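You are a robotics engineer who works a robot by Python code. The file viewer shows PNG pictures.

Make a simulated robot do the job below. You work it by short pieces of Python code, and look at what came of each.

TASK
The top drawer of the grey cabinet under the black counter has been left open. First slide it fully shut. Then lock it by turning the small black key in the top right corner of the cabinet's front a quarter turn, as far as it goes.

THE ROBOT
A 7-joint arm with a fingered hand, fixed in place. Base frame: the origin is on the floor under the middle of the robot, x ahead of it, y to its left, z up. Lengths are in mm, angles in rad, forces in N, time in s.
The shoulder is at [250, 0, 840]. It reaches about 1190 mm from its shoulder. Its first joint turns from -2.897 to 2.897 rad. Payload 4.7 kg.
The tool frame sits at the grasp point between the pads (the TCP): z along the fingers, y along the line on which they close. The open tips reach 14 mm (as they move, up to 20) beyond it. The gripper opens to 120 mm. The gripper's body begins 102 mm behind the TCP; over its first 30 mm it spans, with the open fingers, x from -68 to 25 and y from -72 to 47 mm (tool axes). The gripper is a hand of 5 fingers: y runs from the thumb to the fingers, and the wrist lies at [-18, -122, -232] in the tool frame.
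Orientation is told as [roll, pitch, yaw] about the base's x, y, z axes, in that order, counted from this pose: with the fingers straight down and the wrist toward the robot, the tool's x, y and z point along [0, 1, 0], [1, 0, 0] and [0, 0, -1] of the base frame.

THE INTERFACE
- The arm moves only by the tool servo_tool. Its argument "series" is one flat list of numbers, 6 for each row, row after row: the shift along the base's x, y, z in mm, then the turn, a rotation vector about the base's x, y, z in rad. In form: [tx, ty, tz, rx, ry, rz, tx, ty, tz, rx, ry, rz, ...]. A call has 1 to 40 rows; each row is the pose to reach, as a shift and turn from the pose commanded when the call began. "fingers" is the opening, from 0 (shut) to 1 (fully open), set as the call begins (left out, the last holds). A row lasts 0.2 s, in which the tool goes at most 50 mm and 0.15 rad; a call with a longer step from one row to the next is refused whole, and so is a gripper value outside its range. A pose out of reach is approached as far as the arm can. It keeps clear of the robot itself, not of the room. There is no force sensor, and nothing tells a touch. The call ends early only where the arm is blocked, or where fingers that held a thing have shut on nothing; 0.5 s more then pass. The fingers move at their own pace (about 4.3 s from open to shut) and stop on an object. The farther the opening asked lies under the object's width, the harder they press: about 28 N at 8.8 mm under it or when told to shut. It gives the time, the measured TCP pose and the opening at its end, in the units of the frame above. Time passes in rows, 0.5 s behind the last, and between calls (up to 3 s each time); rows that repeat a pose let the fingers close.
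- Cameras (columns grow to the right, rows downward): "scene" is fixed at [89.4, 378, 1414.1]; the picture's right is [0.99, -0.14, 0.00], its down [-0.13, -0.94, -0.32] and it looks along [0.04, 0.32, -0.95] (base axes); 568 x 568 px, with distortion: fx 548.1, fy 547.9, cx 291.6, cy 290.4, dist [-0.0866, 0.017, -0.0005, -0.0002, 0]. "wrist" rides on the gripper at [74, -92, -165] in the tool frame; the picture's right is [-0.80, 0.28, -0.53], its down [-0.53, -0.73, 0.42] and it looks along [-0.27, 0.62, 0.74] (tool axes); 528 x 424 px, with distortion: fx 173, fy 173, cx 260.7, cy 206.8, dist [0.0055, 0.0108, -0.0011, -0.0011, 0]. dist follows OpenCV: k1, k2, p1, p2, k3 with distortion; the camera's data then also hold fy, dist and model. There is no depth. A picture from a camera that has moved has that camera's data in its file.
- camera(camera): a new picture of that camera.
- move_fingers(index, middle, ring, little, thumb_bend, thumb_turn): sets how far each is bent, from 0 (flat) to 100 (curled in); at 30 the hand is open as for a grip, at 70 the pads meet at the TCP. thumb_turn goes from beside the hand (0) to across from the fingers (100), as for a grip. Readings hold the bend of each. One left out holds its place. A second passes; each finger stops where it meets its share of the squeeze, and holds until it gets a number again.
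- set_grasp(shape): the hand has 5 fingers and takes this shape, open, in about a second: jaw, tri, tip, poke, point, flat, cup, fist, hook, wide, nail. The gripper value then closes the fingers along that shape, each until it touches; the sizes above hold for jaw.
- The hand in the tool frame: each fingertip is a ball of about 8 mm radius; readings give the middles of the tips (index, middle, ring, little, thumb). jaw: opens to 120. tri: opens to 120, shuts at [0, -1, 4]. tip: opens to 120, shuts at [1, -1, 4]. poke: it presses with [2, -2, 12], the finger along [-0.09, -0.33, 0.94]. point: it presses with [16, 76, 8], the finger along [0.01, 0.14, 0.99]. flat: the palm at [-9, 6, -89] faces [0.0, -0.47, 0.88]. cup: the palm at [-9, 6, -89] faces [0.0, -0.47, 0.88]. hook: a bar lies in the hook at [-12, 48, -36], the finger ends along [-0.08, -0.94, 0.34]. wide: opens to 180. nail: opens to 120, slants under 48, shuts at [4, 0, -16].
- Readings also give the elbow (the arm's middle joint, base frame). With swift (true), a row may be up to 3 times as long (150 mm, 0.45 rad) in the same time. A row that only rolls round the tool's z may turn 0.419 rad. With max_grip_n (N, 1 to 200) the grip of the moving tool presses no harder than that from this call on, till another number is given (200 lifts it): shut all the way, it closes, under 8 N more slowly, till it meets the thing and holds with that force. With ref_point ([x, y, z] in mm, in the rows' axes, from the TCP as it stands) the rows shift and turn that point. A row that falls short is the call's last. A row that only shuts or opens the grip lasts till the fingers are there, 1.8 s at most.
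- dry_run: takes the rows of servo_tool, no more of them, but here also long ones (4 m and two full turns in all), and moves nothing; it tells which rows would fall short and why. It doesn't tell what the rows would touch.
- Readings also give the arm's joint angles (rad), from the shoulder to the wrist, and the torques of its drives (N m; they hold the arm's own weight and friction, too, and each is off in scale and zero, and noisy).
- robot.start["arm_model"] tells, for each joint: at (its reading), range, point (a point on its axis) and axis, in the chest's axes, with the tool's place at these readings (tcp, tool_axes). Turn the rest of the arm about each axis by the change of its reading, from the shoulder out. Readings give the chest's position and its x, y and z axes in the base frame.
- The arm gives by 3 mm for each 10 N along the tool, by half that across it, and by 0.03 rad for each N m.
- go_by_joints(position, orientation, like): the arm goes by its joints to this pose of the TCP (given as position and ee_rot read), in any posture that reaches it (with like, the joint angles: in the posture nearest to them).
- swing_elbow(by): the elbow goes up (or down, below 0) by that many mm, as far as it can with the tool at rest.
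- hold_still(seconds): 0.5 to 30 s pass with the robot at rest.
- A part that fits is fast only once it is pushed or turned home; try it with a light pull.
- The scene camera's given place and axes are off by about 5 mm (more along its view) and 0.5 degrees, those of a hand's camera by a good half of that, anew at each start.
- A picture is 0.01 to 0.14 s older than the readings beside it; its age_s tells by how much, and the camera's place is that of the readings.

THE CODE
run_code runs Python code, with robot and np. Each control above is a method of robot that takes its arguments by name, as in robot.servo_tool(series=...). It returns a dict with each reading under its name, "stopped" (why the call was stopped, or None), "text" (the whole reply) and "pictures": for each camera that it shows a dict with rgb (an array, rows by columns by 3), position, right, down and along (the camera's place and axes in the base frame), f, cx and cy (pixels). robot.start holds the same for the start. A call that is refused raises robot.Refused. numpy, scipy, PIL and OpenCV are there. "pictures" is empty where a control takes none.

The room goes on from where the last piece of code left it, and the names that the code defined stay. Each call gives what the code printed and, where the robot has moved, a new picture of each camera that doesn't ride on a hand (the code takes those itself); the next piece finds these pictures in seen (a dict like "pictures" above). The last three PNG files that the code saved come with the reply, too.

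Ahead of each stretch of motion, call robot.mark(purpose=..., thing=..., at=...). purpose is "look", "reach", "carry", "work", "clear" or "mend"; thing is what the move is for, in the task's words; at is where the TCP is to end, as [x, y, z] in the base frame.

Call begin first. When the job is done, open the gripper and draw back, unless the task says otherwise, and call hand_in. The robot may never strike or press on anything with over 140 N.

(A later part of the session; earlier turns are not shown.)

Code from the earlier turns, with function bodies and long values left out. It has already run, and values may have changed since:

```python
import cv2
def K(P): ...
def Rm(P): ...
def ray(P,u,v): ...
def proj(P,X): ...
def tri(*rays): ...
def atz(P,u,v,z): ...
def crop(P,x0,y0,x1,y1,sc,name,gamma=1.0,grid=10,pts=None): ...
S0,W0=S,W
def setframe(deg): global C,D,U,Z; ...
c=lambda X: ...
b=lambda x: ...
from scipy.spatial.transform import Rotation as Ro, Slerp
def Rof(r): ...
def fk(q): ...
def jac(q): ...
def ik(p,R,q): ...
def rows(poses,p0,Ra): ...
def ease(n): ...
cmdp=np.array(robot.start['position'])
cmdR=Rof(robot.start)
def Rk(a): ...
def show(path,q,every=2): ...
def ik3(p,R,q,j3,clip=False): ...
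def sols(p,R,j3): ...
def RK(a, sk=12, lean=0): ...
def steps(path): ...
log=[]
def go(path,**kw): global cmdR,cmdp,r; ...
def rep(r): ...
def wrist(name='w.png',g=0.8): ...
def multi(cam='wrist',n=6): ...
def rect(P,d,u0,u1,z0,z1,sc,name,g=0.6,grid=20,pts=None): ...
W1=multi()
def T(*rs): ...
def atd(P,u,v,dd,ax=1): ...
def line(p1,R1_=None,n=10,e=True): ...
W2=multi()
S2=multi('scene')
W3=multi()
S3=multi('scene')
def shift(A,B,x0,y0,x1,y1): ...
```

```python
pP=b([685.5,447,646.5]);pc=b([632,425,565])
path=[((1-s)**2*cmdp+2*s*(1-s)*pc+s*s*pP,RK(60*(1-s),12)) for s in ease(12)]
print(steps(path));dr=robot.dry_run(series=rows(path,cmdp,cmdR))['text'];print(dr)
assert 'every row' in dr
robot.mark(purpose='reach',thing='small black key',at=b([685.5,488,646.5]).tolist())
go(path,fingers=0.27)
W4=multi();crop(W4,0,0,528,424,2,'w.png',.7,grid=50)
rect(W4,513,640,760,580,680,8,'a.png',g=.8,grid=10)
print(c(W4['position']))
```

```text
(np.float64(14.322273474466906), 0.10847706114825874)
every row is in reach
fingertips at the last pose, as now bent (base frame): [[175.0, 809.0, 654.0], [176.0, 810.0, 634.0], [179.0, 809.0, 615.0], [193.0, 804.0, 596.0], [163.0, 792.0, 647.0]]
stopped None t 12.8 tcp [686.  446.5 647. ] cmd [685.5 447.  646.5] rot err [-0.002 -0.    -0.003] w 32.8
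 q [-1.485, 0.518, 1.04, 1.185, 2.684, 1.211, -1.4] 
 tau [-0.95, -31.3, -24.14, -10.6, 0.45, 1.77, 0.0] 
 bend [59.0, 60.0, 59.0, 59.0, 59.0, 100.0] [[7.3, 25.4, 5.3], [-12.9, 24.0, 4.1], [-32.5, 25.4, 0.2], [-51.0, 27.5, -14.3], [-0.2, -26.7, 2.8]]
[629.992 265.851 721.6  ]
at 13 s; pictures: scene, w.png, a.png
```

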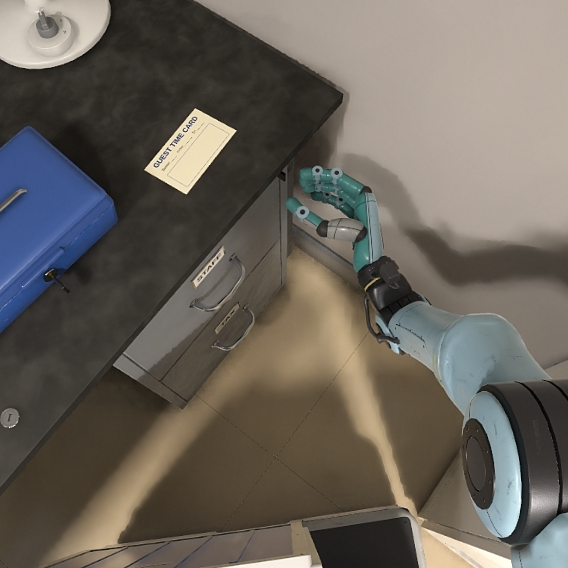

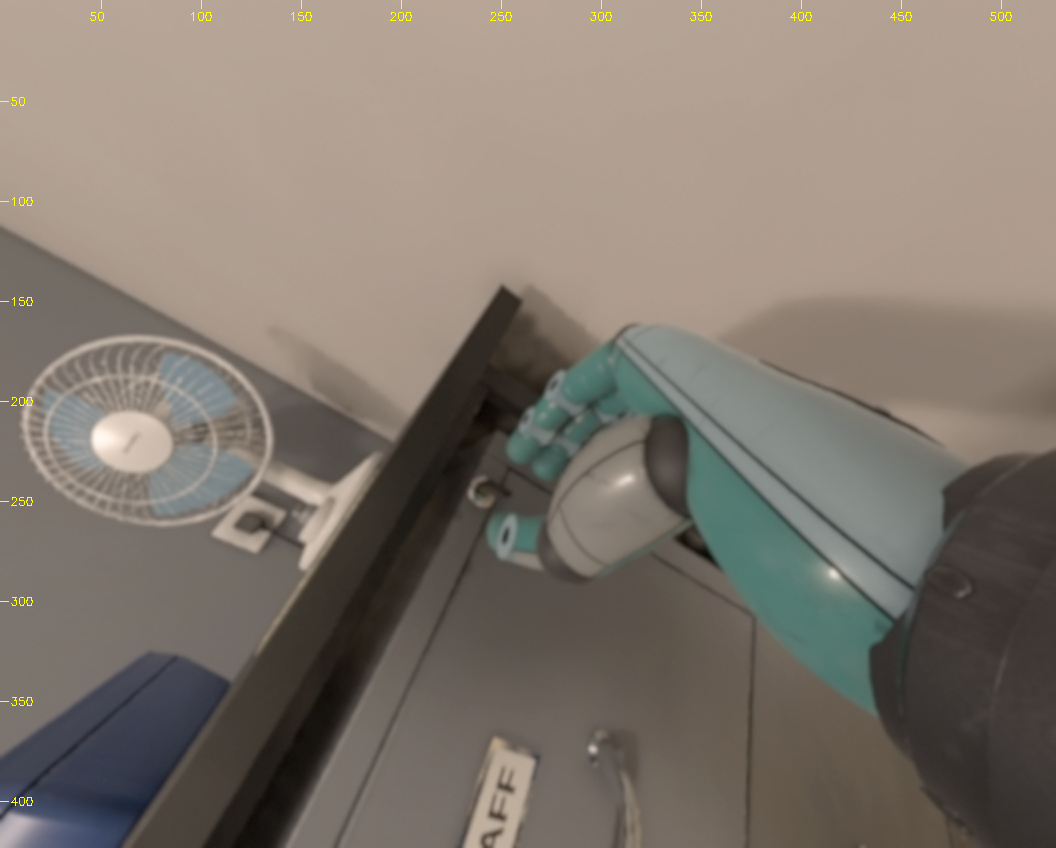

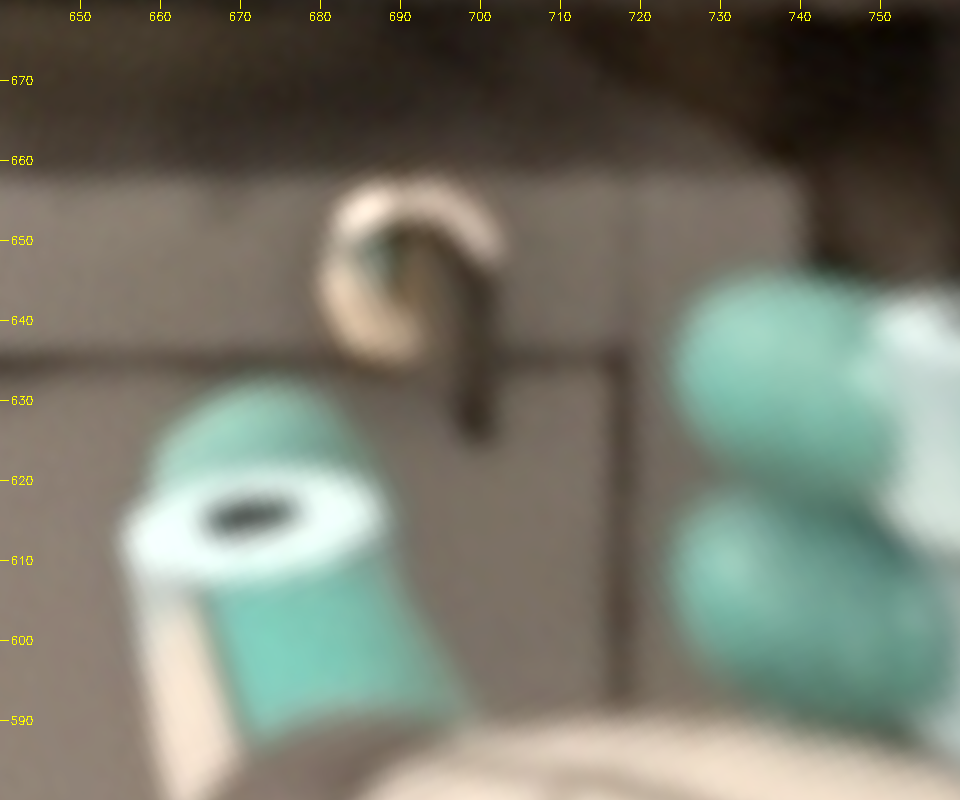

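```python
rect(W2,513,420,780,300,680,2.6,'a.png',g=.8)
rect(W3,513,420,780,300,680,2.6,'b.png',g=.8)
rect(W4,513,420,780,300,680,2.6,'c.png',g=.8)
for i in range(3):
    x=robot.camera(camera='wrist');print(c(x['position']),x['ee_rot'],c(x['pictures']['wrist']['position']),(x['pictures']['wrist']['position']-x['position'])@Rof(x))
print(Rof(x).T@Rm(x['pictures']['wrist']))
for l in log: 
    p,R,_,_=fk(l['joint angles']);print(c(p-l['position']),c(Ro.from_matrix(R@Rof(l).T).as_rotvec()))
```

```text
Traceback (most recent call last):
  File "code17", line 6, in <module>
    x=robot.camera(camera='wrist');print(c(x['position']),x['ee_rot'],c(x['pictures']['wrist']['position']),(x['pictures']['wrist']['position']-x['position'])@Rof(x))
                                           ~^^^^^^^^^^^^
KeyError: 'position'
at 13 s; pictures: a.png, b.png, c.png
```

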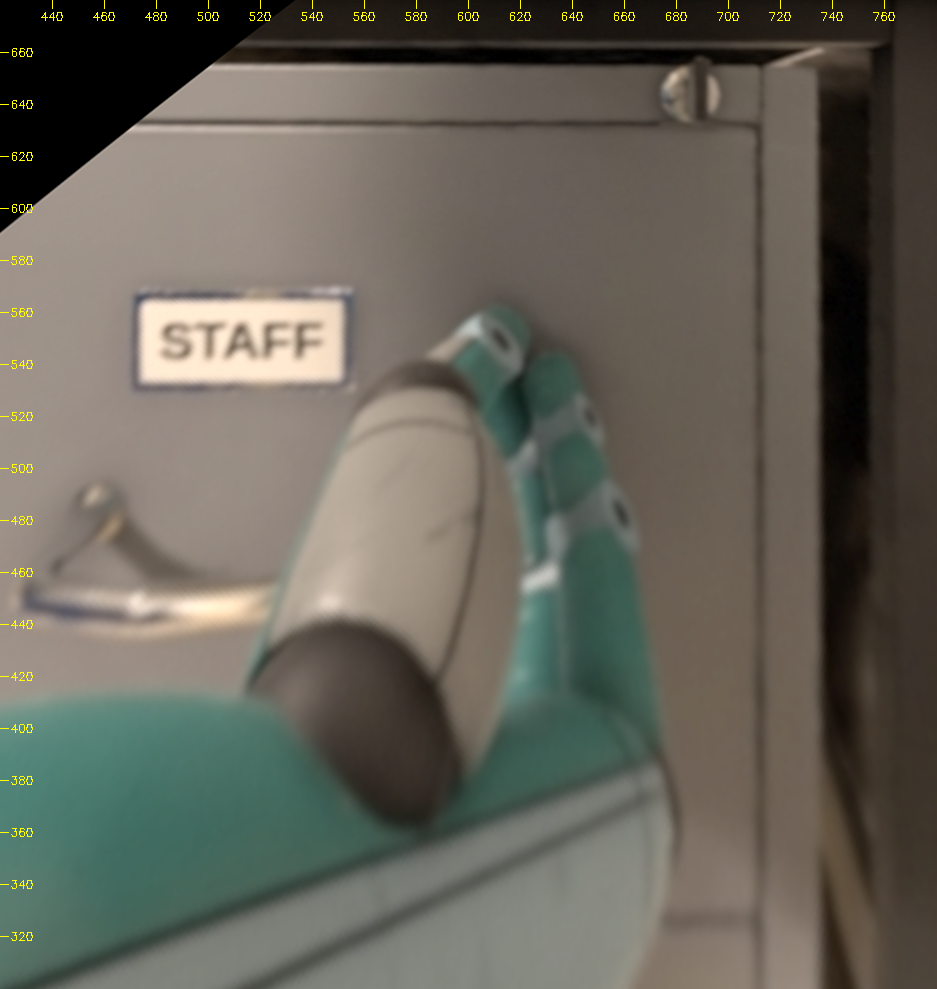

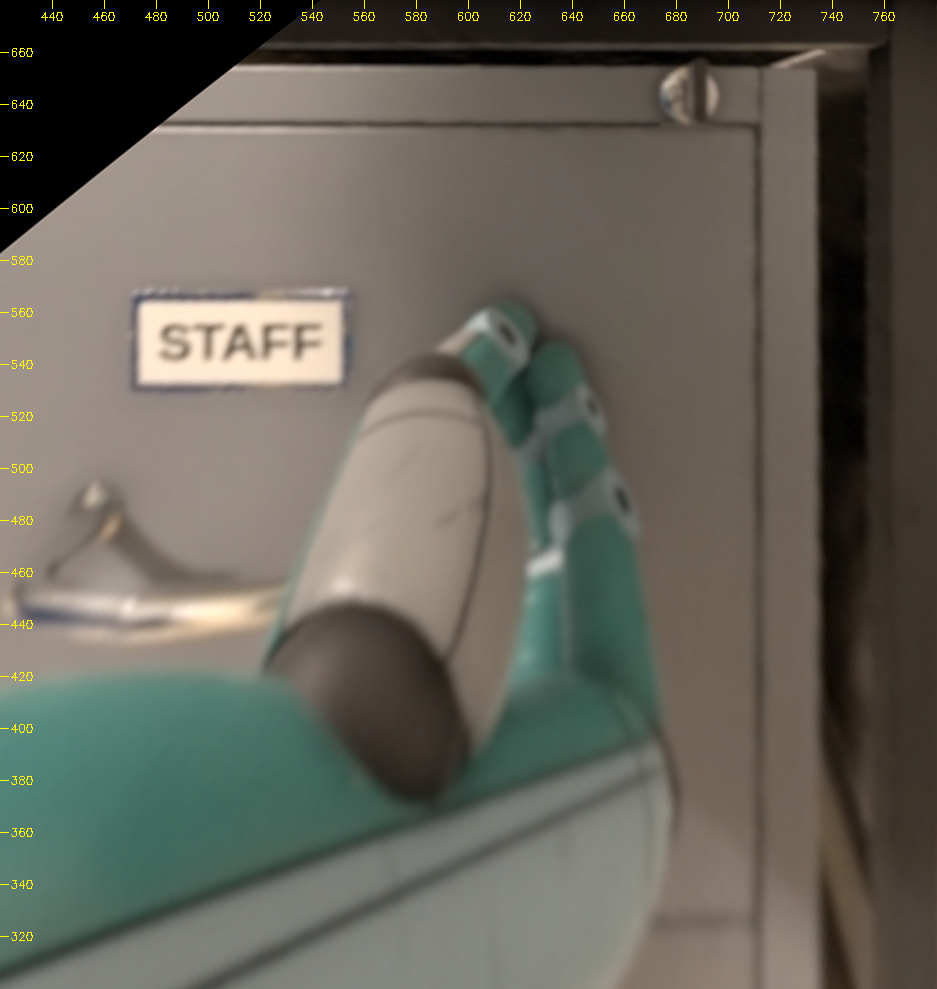

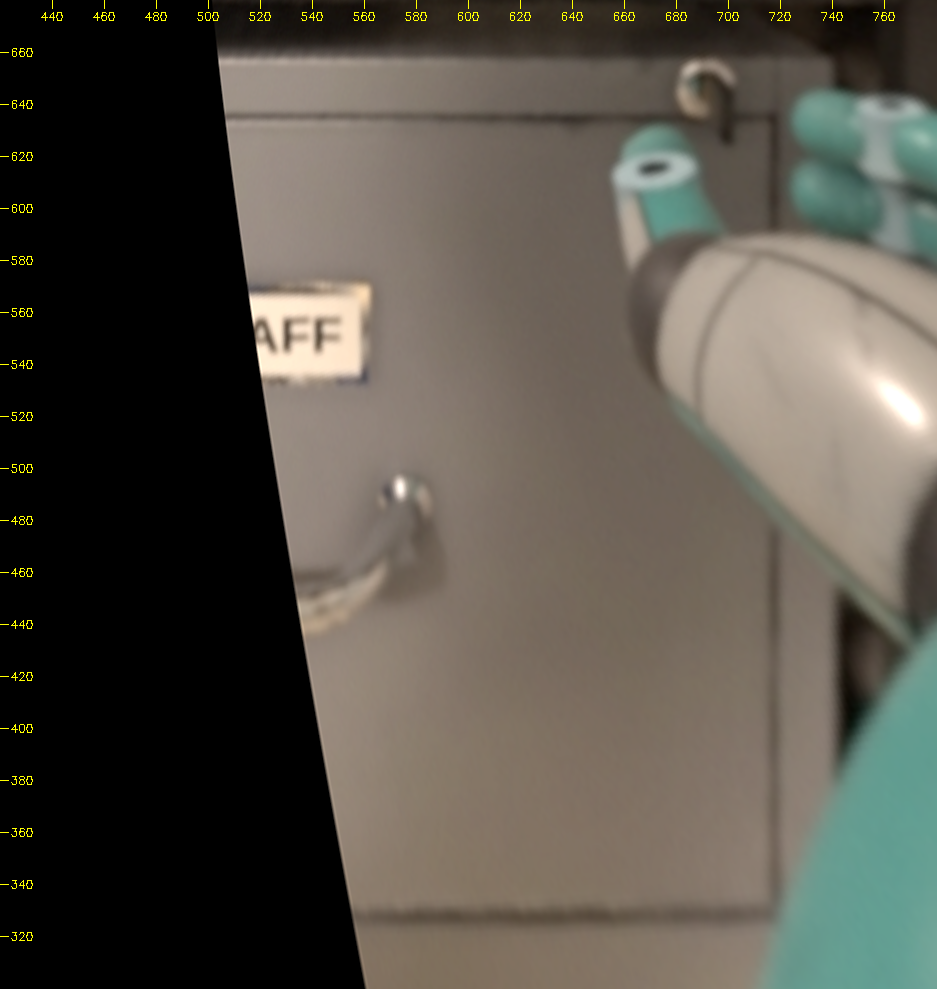

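```python
W4=multi(n=20)
rect(W4,513,670,715,615,665,18,'a.png',g=.7,grid=5)
rect(W3,513,665,710,620,670,18,'b.png',g=.7,grid=5)
tips=[r['position']+Rof(r)@t for t in r['fingertips']]
circ=[]
for t in tips:
    v=t-W4['position'];v/=np.linalg.norm(v);e1=np.cross(v,Z);e1/=np.linalg.norm(e1);e2=np.cross(v,e1)
    circ+=[t+8*(np.cos(a)*e1+np.sin(a)*e2) for a in np.linspace(0,6.28,20)]
crop(W4,225,195,305,290,10,'c.png',0.7,pts=proj(W4,circ))
print((W4['position']-r['position'])@Rof(r));print(Rof(r).T@Rm(W4));print(Rof(robot.start).T@Rm(W0))
for l in log: 
    p,R,_,_=fk(l['joint angles']);print(c(p-l['position']),c(Ro.from_matrix(R@Rof(l).T).as_rotvec()))
```

```text
[  74.303  -91.944 -165.382]
[[-0.804 -0.533 -0.264]
 [ 0.279 -0.73   0.624]
 [-0.525  0.428  0.735]]
[[-0.803 -0.532 -0.268]
 [ 0.28  -0.734  0.619]
 [-0.526  0.423  0.738]]
[-0.841 -1.484 -1.892] [-0.001  0.002  0.002]
[-0.112  0.097  0.885] [ 0.001 -0.002  0.   ]
[ 0.502 -0.385 -0.615] [ 0.002 -0.002  0.001]
[-0.489  0.593  0.946] [ 0.003 -0.002 -0.001]
at 13 s; pictures: a.png, b.png, c.png
```

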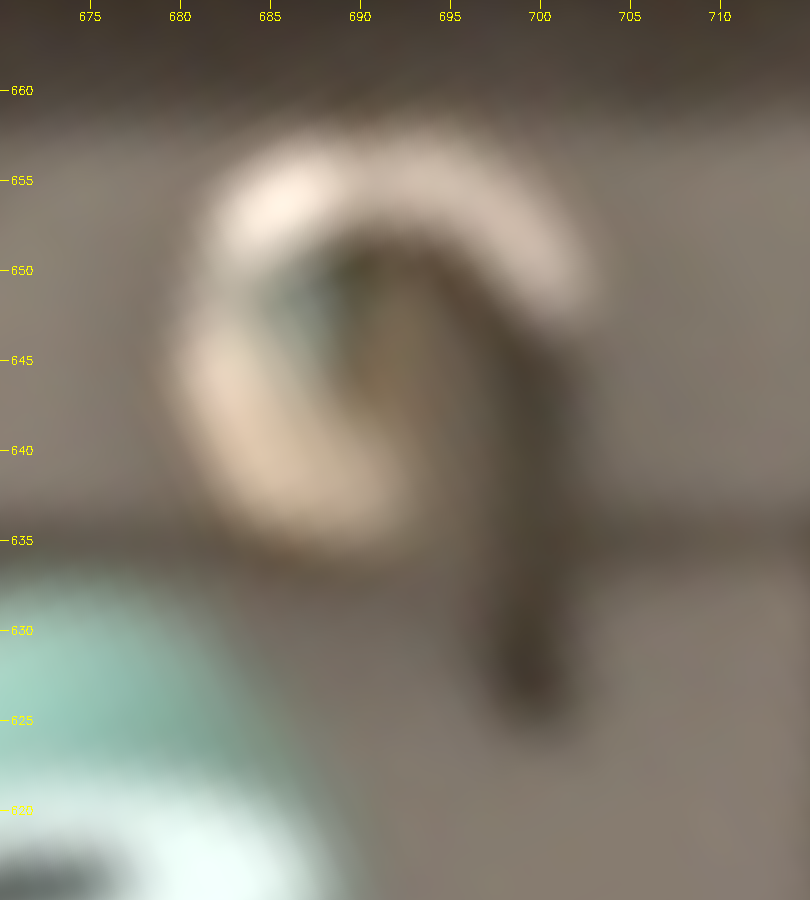

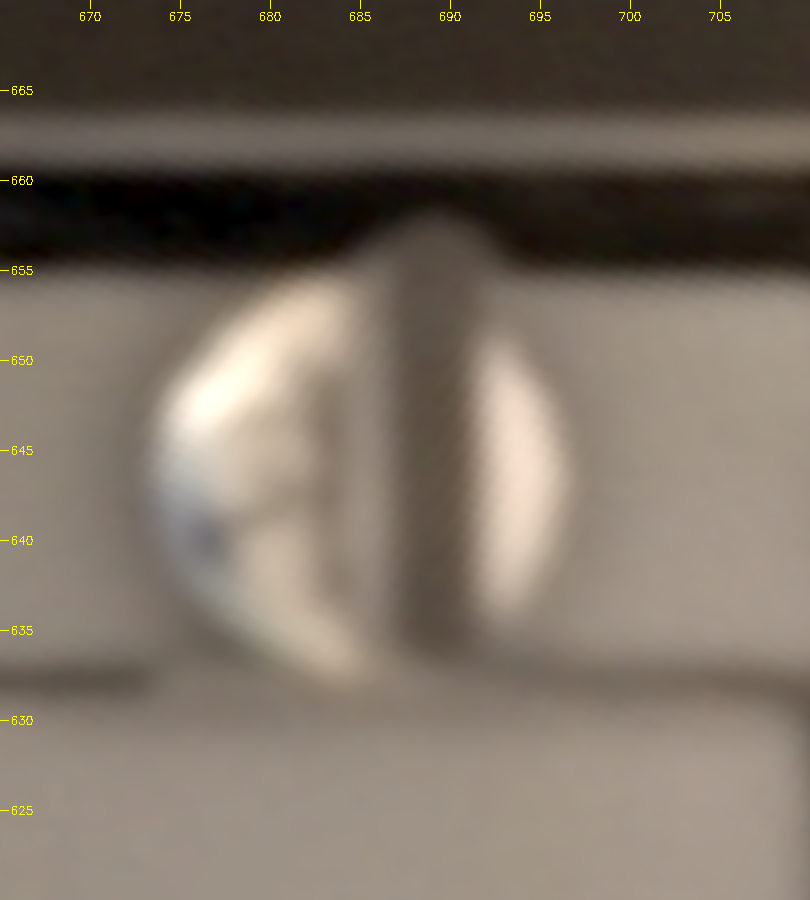

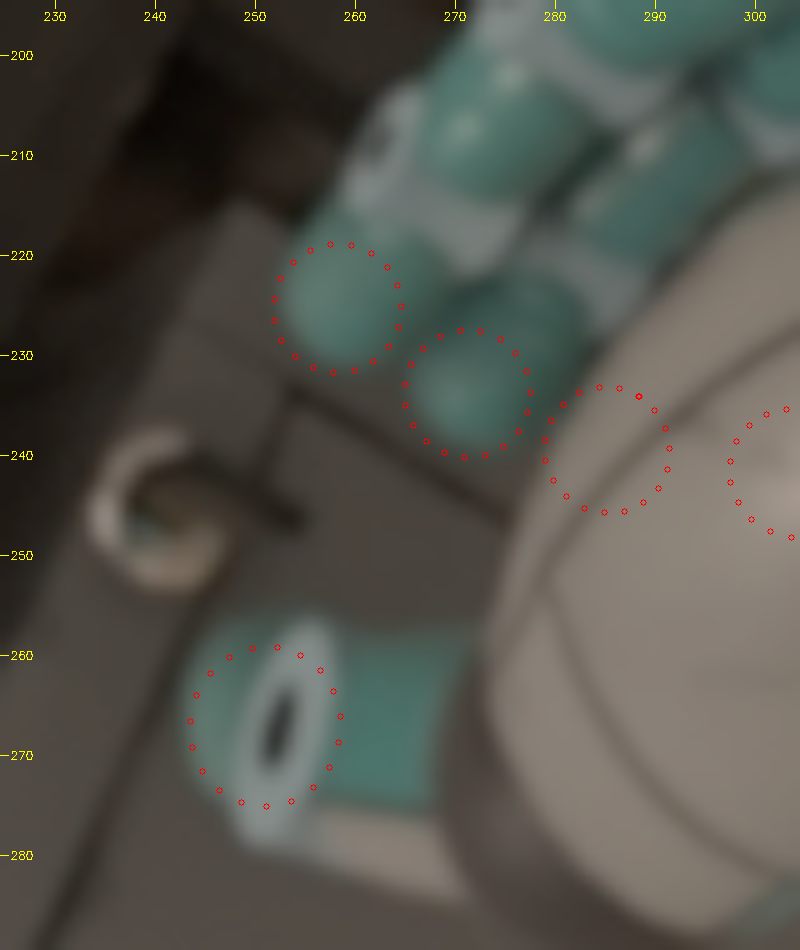

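```python
pG=b([690.3,489,649.7])
robot.mark(purpose='reach',thing='small black key',at=pG.tolist())
go(line(pG,n=6),fingers=0.17)
def look(n=10,name='a.png'):
    P=multi(n=n)
    rect(P,490,650,730,610,690,11,name,g=.7,grid=5)
    crop(P,220,205,300,285,11,'c.png',0.6)
    print('tips',[c(r['position']+Rof(r)@t).round(1).tolist() for t in r['fingertips']])
    return P
W5=look()
```

```text
stopped None t 14.4 tcp [690.5 488.3 649.3] cmd [690.3 489.  649.7] rot err [ 0.002  0.001 -0.004] w 19.3
 q [-1.532, 0.574, 0.997, 1.119, 2.724, 1.155, -1.393] 
 tau [-1.18, -33.14, -25.38, -11.05, 0.49, 1.66, -0.03] 
 bend [63.0, 63.0, 63.0, 63.0, 64.0, 100.0] [[7.3, 18.1, 5.3], [-13.0, 19.3, 5.2], [-32.4, 18.7, -1.0], [-50.3, 22.5, -14.0], [-0.2, -20.7, 3.6]]
tips [[707.1, 497.2, 656.6], [708.3, 497.4, 636.3], [709.0, 491.3, 616.9], [715.3, 479.3, 598.9], [669.5, 487.6, 649.1]]
at 14 s; pictures: scene, a.png, c.png
```

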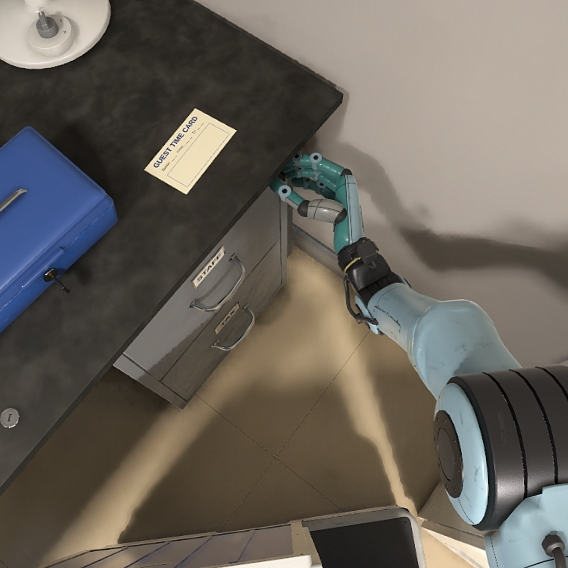

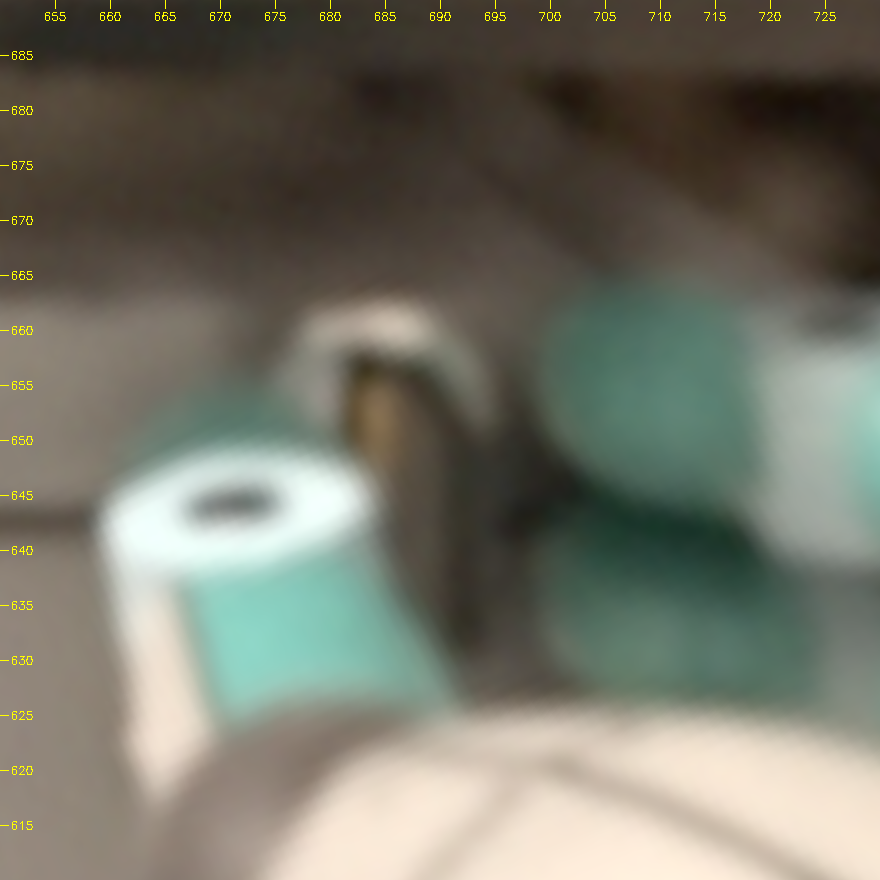

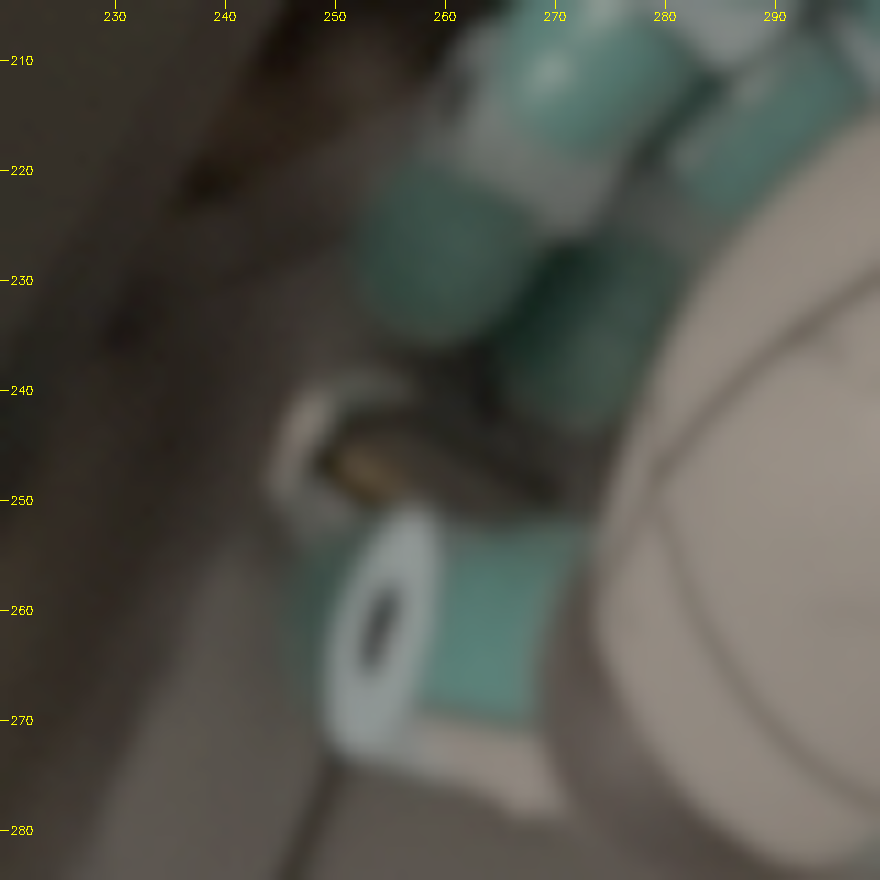

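```python
print(c(W5['position']),(W5['position']-r['position'])@Rof(r));print(Rof(r).T@Rm(W5))
RC=Rof(robot.start).T@Rm(W0);PC=(W0['position']-robot.start['position'])@Rof(robot.start);print(PC)
def atcmd(P):
    Q=dict(P);Q['position']=cmdp+cmdR@PC;M=cmdR@RC;Q['right'],Q['down'],Q['along']=M.T;return Q
def overlay(P,ang=0,ku=690.5,kz=646,name='c.png'):
    Q=atcmd(P);circ=[]
    for t in r['fingertips']:
        t=cmdp+cmdR@t;v=t-Q['position'];v/=np.linalg.norm(v);e1=np.cross(v,Z);e1/=np.linalg.norm(e1);e2=np.cross(v,e1)
        circ+=[t+8*(np.cos(a)*e1+np.sin(a)*e2) for a in np.linspace(0,6.28,20)]
    circ+=[b([ku+11.3*np.cos(a),512,kz+11.3*np.sin(a)]) for a in np.linspace(0,6.28,24)]
    a=np.radians(ang)
    circ+=[b([ku+s*np.sin(a),484,kz+s*np.cos(a)]) for s in np.linspace(-10.5,10.5,5)]
    crop(P,220,205,300,285,11,name,0.5,pts=proj(Q,circ))
overlay(W5)
rect(atcmd(W5),513,650,750,600,690,10,'a.png',g=.6,grid=5)
```

```text
[635.149 307.315 721.4  ] [  72.374  -91.242 -165.738]
[[-0.803 -0.534 -0.266]
 [ 0.281 -0.731  0.621]
 [-0.526  0.424  0.737]]
[  73.965  -90.5   -165.426]
at 14 s; pictures: c.png, a.png
```

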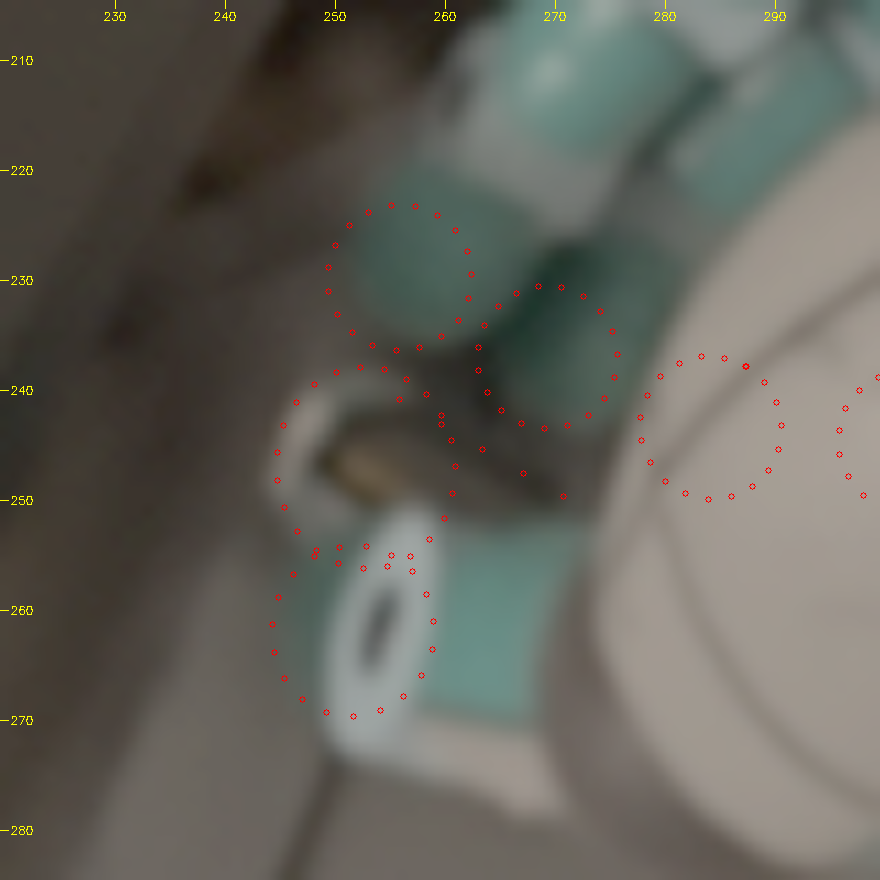

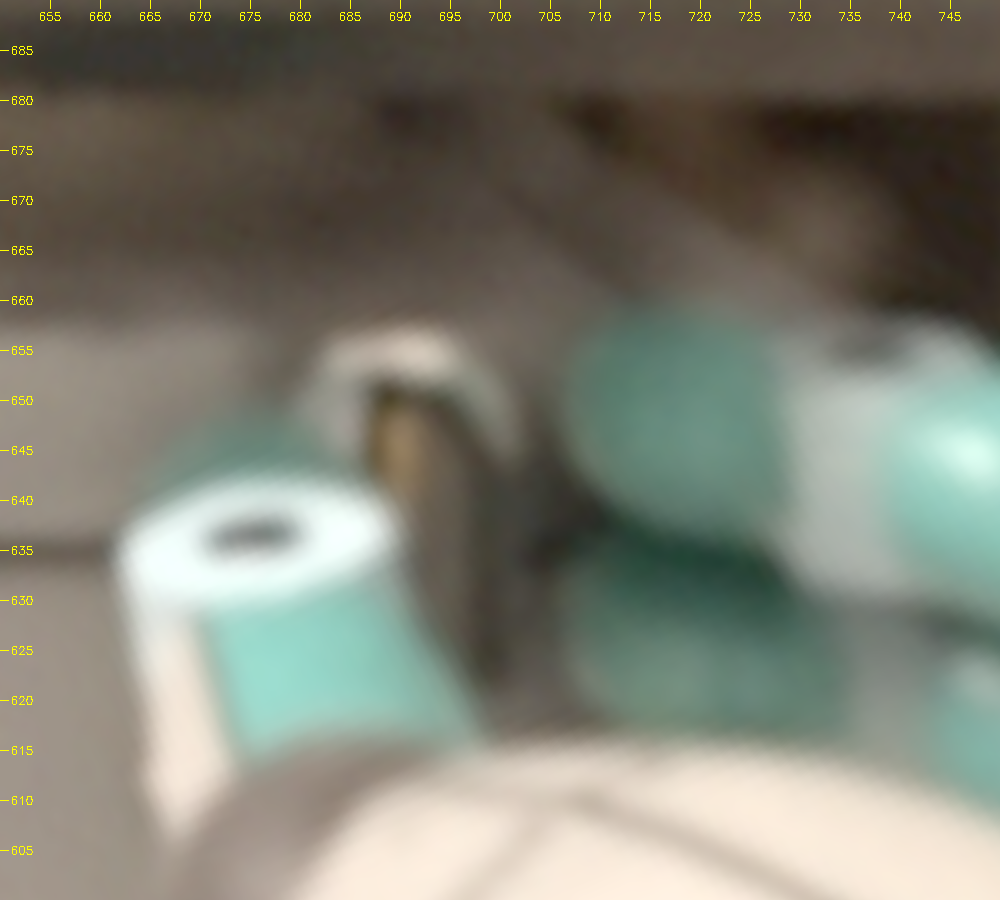

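```python
robot.mark(purpose='work',thing='small black key',at=pG.tolist())
go([(cmdp,cmdR)]*2,fingers=0.0,max_grip_n=22)
W6=multi(n=10);overlay(W6,name='b.png')
print(r['text'])
```

```text
stopped None t 15.9 tcp [690.  488.8 649.1] cmd [690.3 489.  649.7] rot err [-0.     0.001 -0.004] w 0.3
 q [-1.534, 0.572, 0.998, 1.122, 2.728, 1.155, -1.396] 
 tau [1.18, -34.12, -26.22, -11.84, 1.31, 1.4, 0.1] 
 bend [70.0, 70.0, 71.0, 71.0, 69.0, 100.0] [[5.6, 6.5, 4.0], [-12.9, 6.5, 4.9], [-31.0, 3.8, -0.5], [-51.2, 4.9, -14.8], [0.2, -10.4, 3.5]]
t: 15.9
position: [146.6, 832.8, 649.1]
ee_rot: [1.571, 0.001, 0.986]
width: 0.3
shape: jaw
bend: [70.0, 70.0, 71.0, 71.0, 69.0, 100.0]
fingertips: [[5.6, 6.5, 4.0], [-12.9, 6.5, 4.9], [-31.0, 3.8, -0.5], [-51.2, 4.9, -14.8], [0.2, -10.4, 3.5]]
joint angles: [-1.534, 0.572, 0.998, 1.122, 2.728, 1.155, -1.396]
joint torques: [1.18, -34.12, -26.22, -11.84, 1.31, 1.4, 0.1]
elbow: [266.4, 375.0, 1001.3]
joints allow a turn about the tool's z of: [3.84, -2.269]
chest position: [250.1, -0.0, 839.2]
chest axes: [[1.0, 0.0001, 0.0], [-0.0001, 1.0, -0.0001], [0.0, 0.0001, 1.0]]
at 16 s; pictures: scene, b.png
```

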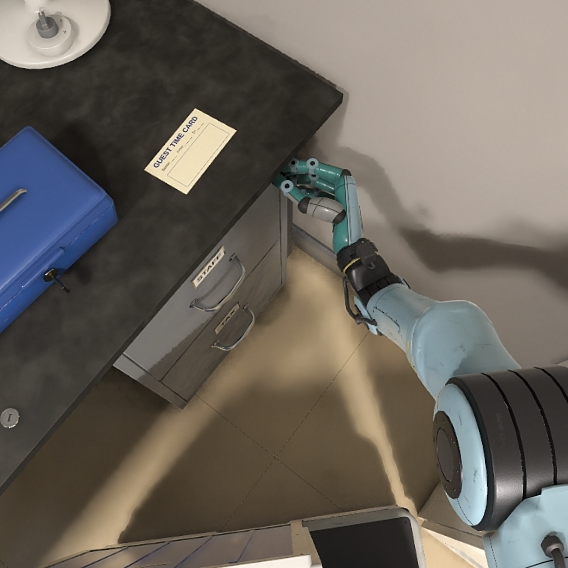

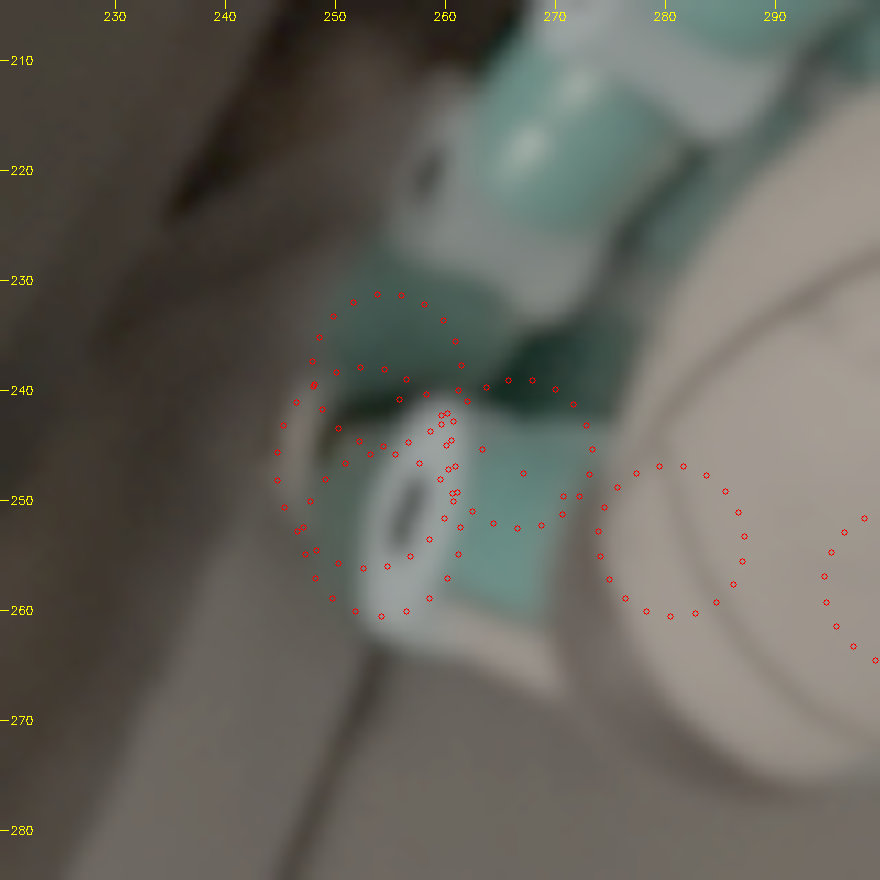

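```python
AX=b([687.3,489,648.3]);ang=0
def kp(a): return (AX+Ro.from_rotvec(D*np.radians(a)).apply(pG-AX),RK(a,12))
def turn(a1,n,**kw):
    global ang
    go([kp(a) for a in np.linspace(ang,a1,n+1)[1:]],**kw);ang=a1
robot.mark(purpose='work',thing='small black key',at=kp(90)[0].tolist())
turn(16,4)
W7=multi(n=10);overlay(W7,16,689.5,645,name='b.png');rect(W7,513,640,740,600,690,10,'a.png',g=.6,grid=5)
```

```text
stopped None t 17.2 tcp [690.1 488.9 648.7] cmd [690.6 489.  648.8] rot err [-0.001 -0.006 -0.004] w 0.3
 q [-1.536, 0.548, 0.962, 1.18, 2.691, 1.042, -1.129] 
 tau [2.59, -34.47, -27.54, -12.31, 1.5, 1.49, 0.25] 
 bend [70.0, 70.0, 71.0, 71.0, 70.0, 100.0] [[5.6, 6.5, 4.0], [-13.0, 6.5, 4.5], [-32.1, 2.4, 0.2], [-51.2, 4.9, -14.8], [0.2, -10.4, 3.5]]
at 17 s; pictures: scene, b.png, a.png
```

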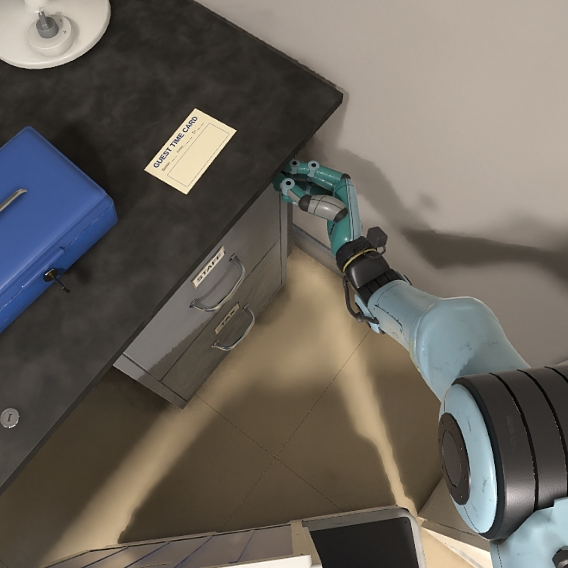

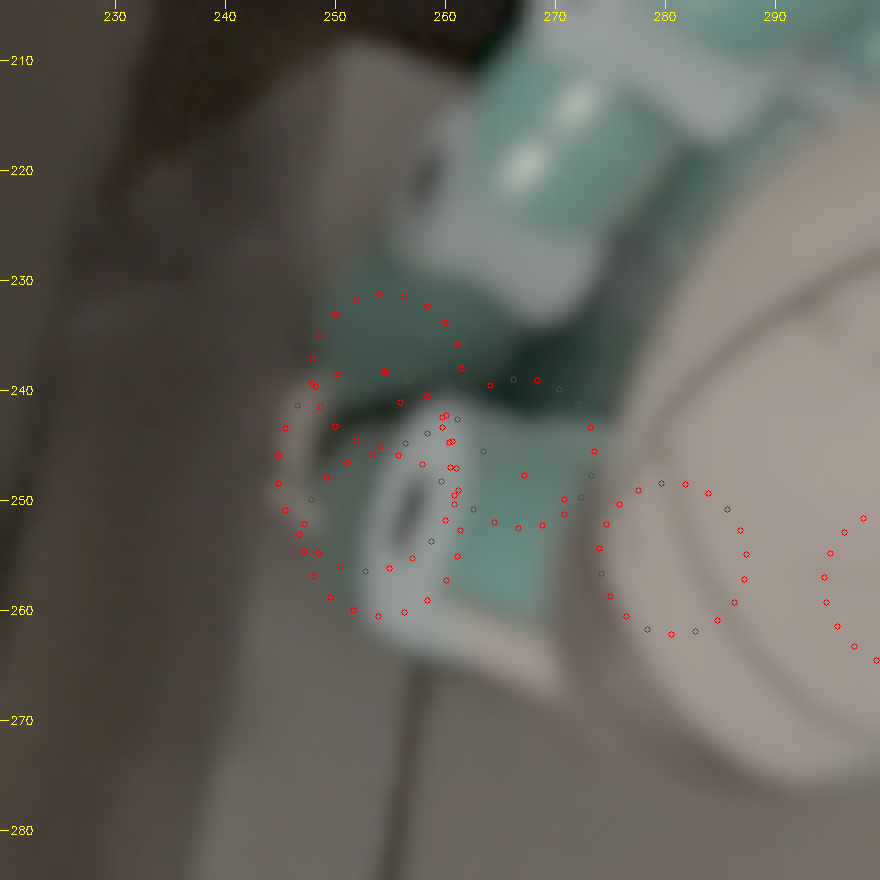

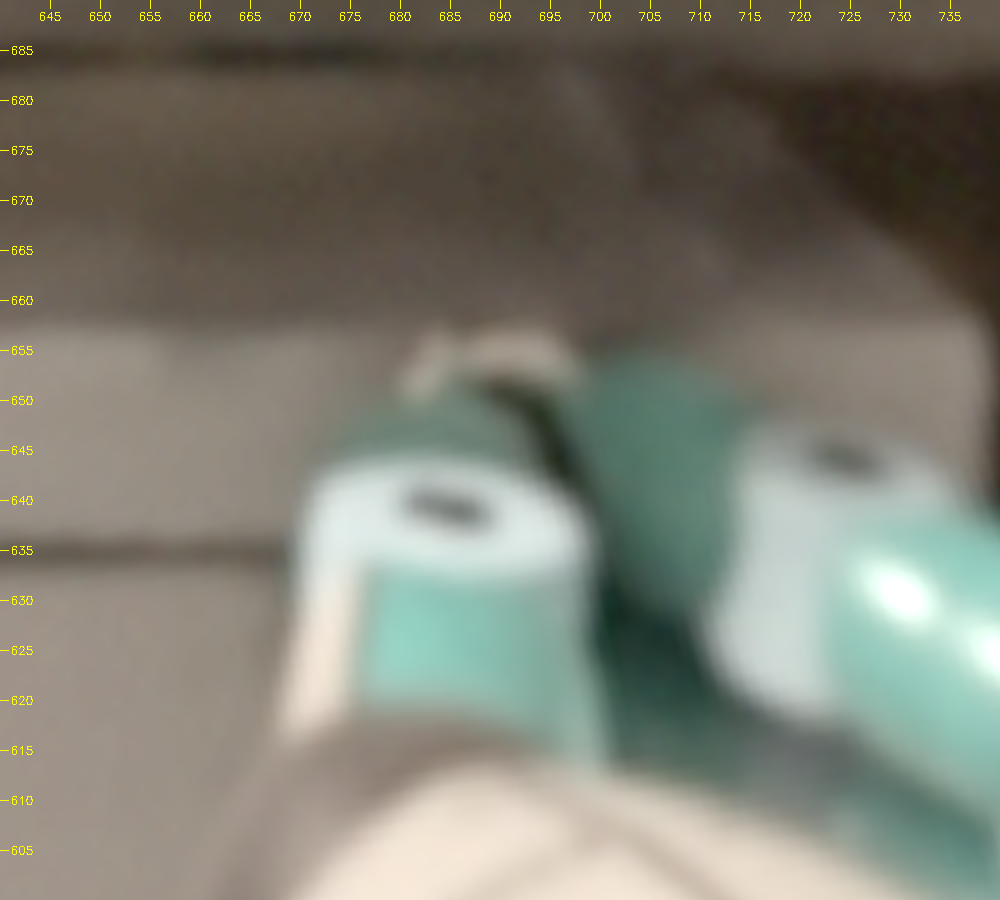

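```python
p16=cmdp.copy();AX=b([686.3,489,649.0])
def kp(a): return (AX+Ro.from_rotvec(D*np.radians(a-16)).apply(p16-AX-0.6*U*min(1,(a-16)/15)),RK(a,12))
print(robot.dry_run(series=rows([kp(a) for a in range(24,108,8)],cmdp,cmdR))['text'])
for a in (60,90,105): print(a,c(kp(a)[0]),c(kp(a)[0]+kp(a)[1]@PC))
turn(52,6)
f=r['fingertips']
if r['stopped'] is None and abs(f[0][1]-f[1][1])<2.5 and r['width']<3 and abs(r['joint torques'][0])<9:
    turn(84,6)
W8=multi(n=10);overlay(W8,ang,685,644,name='b.png');rect(W8,513,640,740,600,690,10,'a.png',g=.6,grid=5)
```

```text
every row is in reach
fingertips at the last pose, as now bent (base frame): [[144.0, 838.0, 638.0], [129.0, 824.0, 643.0], [122.0, 808.0, 652.0], [117.0, 784.0, 650.0], [146.0, 832.0, 656.0]]
60 [688.814 489.    646.321] [725.806 308.373 730.18 ]
90 [687.137 489.    645.423] [761.103 308.373 699.551]
105 [686.183 489.    645.328] [771.638 308.373 678.468]
stopped None t 18.8 tcp [689.5 488.6 648. ] cmd [689.2 489.  646.7] rot err [-0.002 -0.007 -0.002] w 0.3
 q [-1.52, 0.543, 0.826, 1.292, 2.421, 0.838, -0.386] 
 tau [1.25, -32.1, -25.73, -11.0, 1.01, 1.01, 0.16] 
 bend [70.0, 70.0, 71.0, 71.0, 70.0, 100.0] [[5.6, 6.5, 4.0], [-13.0, 6.5, 4.5], [-32.1, 2.4, 0.2], [-51.2, 4.9, -14.8], [0.2, -10.4, 3.5]]
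stopped None t 20.5 tcp [687.3 488.5 647.5] cmd [687.5 489.  645.5] rot err [-0.003 -0.    -0.004] w 0.3
 q [-1.485, 0.614, 0.646, 1.367, 2.037, 0.829, 0.393] 
 tau [-0.6, -31.73, -23.74, -9.71, 0.61, 0.93, 0.15] 
 bend [70.0, 70.0, 71.0, 71.0, 70.0, 100.0] [[8.4, 6.8, 4.0], [-12.2, 8.1, 5.1], [-32.1, 2.4, 0.2], [-51.2, 4.9, -14.8], [0.2, -10.4, 3.5]]
at 21 s; pictures: scene, b.png, a.png
```

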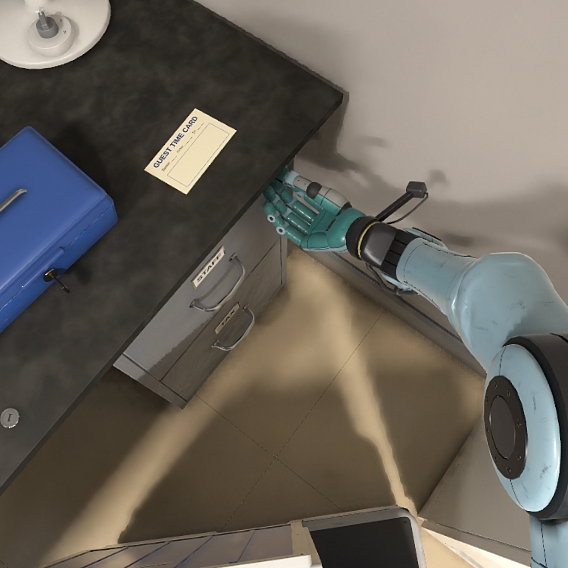

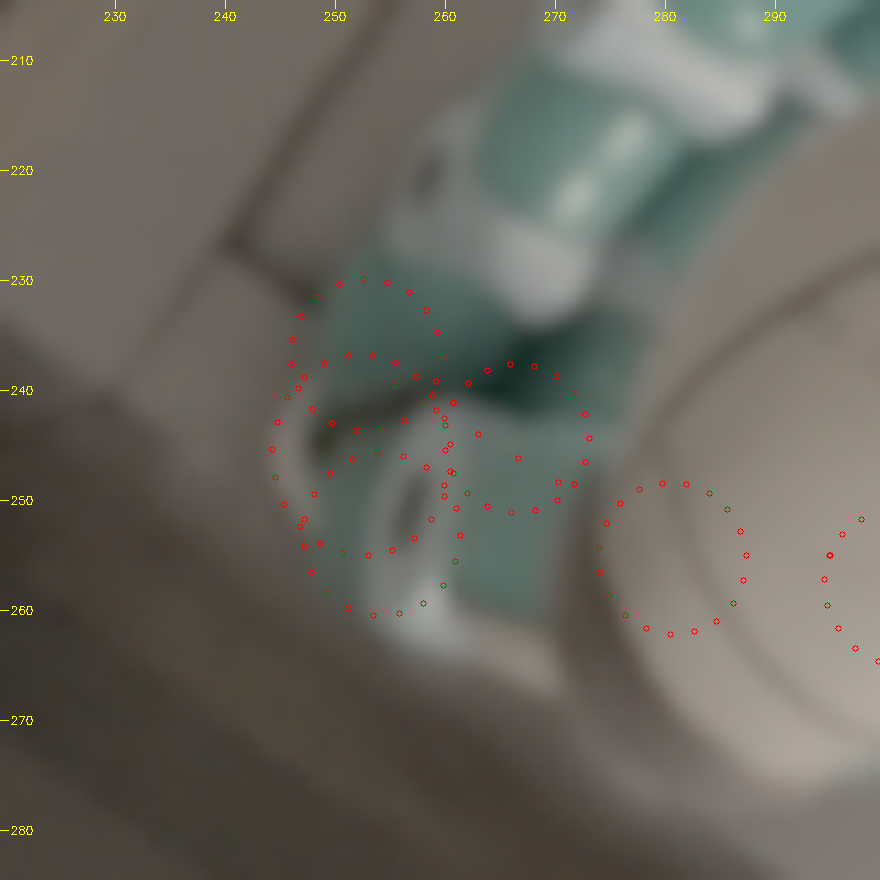

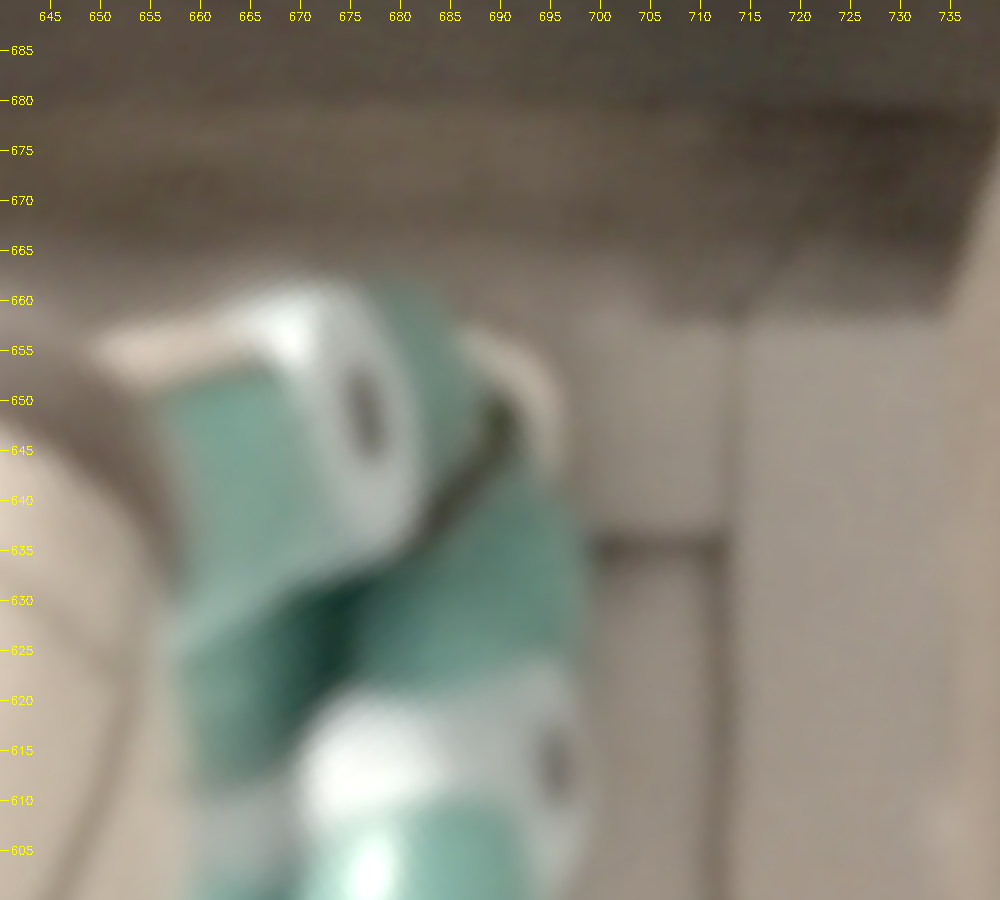

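```python
kp0=kp
def kp(a):
    p,R=kp0(a);return p+Z*0.8*min(1,(a-84)/8),R
turn(96,4)
W9=multi(n=10);overlay(W9,ang,685,646,name='b.png');rect(W9,513,640,740,600,690,10,'a.png',g=.6,grid=5)
```

```text
stopped None t 21.8 tcp [686.9 488.4 647.4] cmd [686.8 489.  646.2] rot err [-0.002 -0.005 -0.001] w 0.3
 q [-1.471, 0.653, 0.585, 1.377, 1.913, 0.876, 0.66] 
 tau [0.15, -31.29, -22.66, -9.32, 0.6, 0.53, 0.3] 
 bend [70.0, 70.0, 71.0, 71.0, 70.0, 100.0] [[8.4, 6.8, 4.0], [-12.2, 8.1, 5.1], [-32.1, 2.4, 0.2], [-51.2, 4.9, -14.8], [0.2, -10.4, 3.5]]
at 22 s; pictures: scene, b.png, a.png
```

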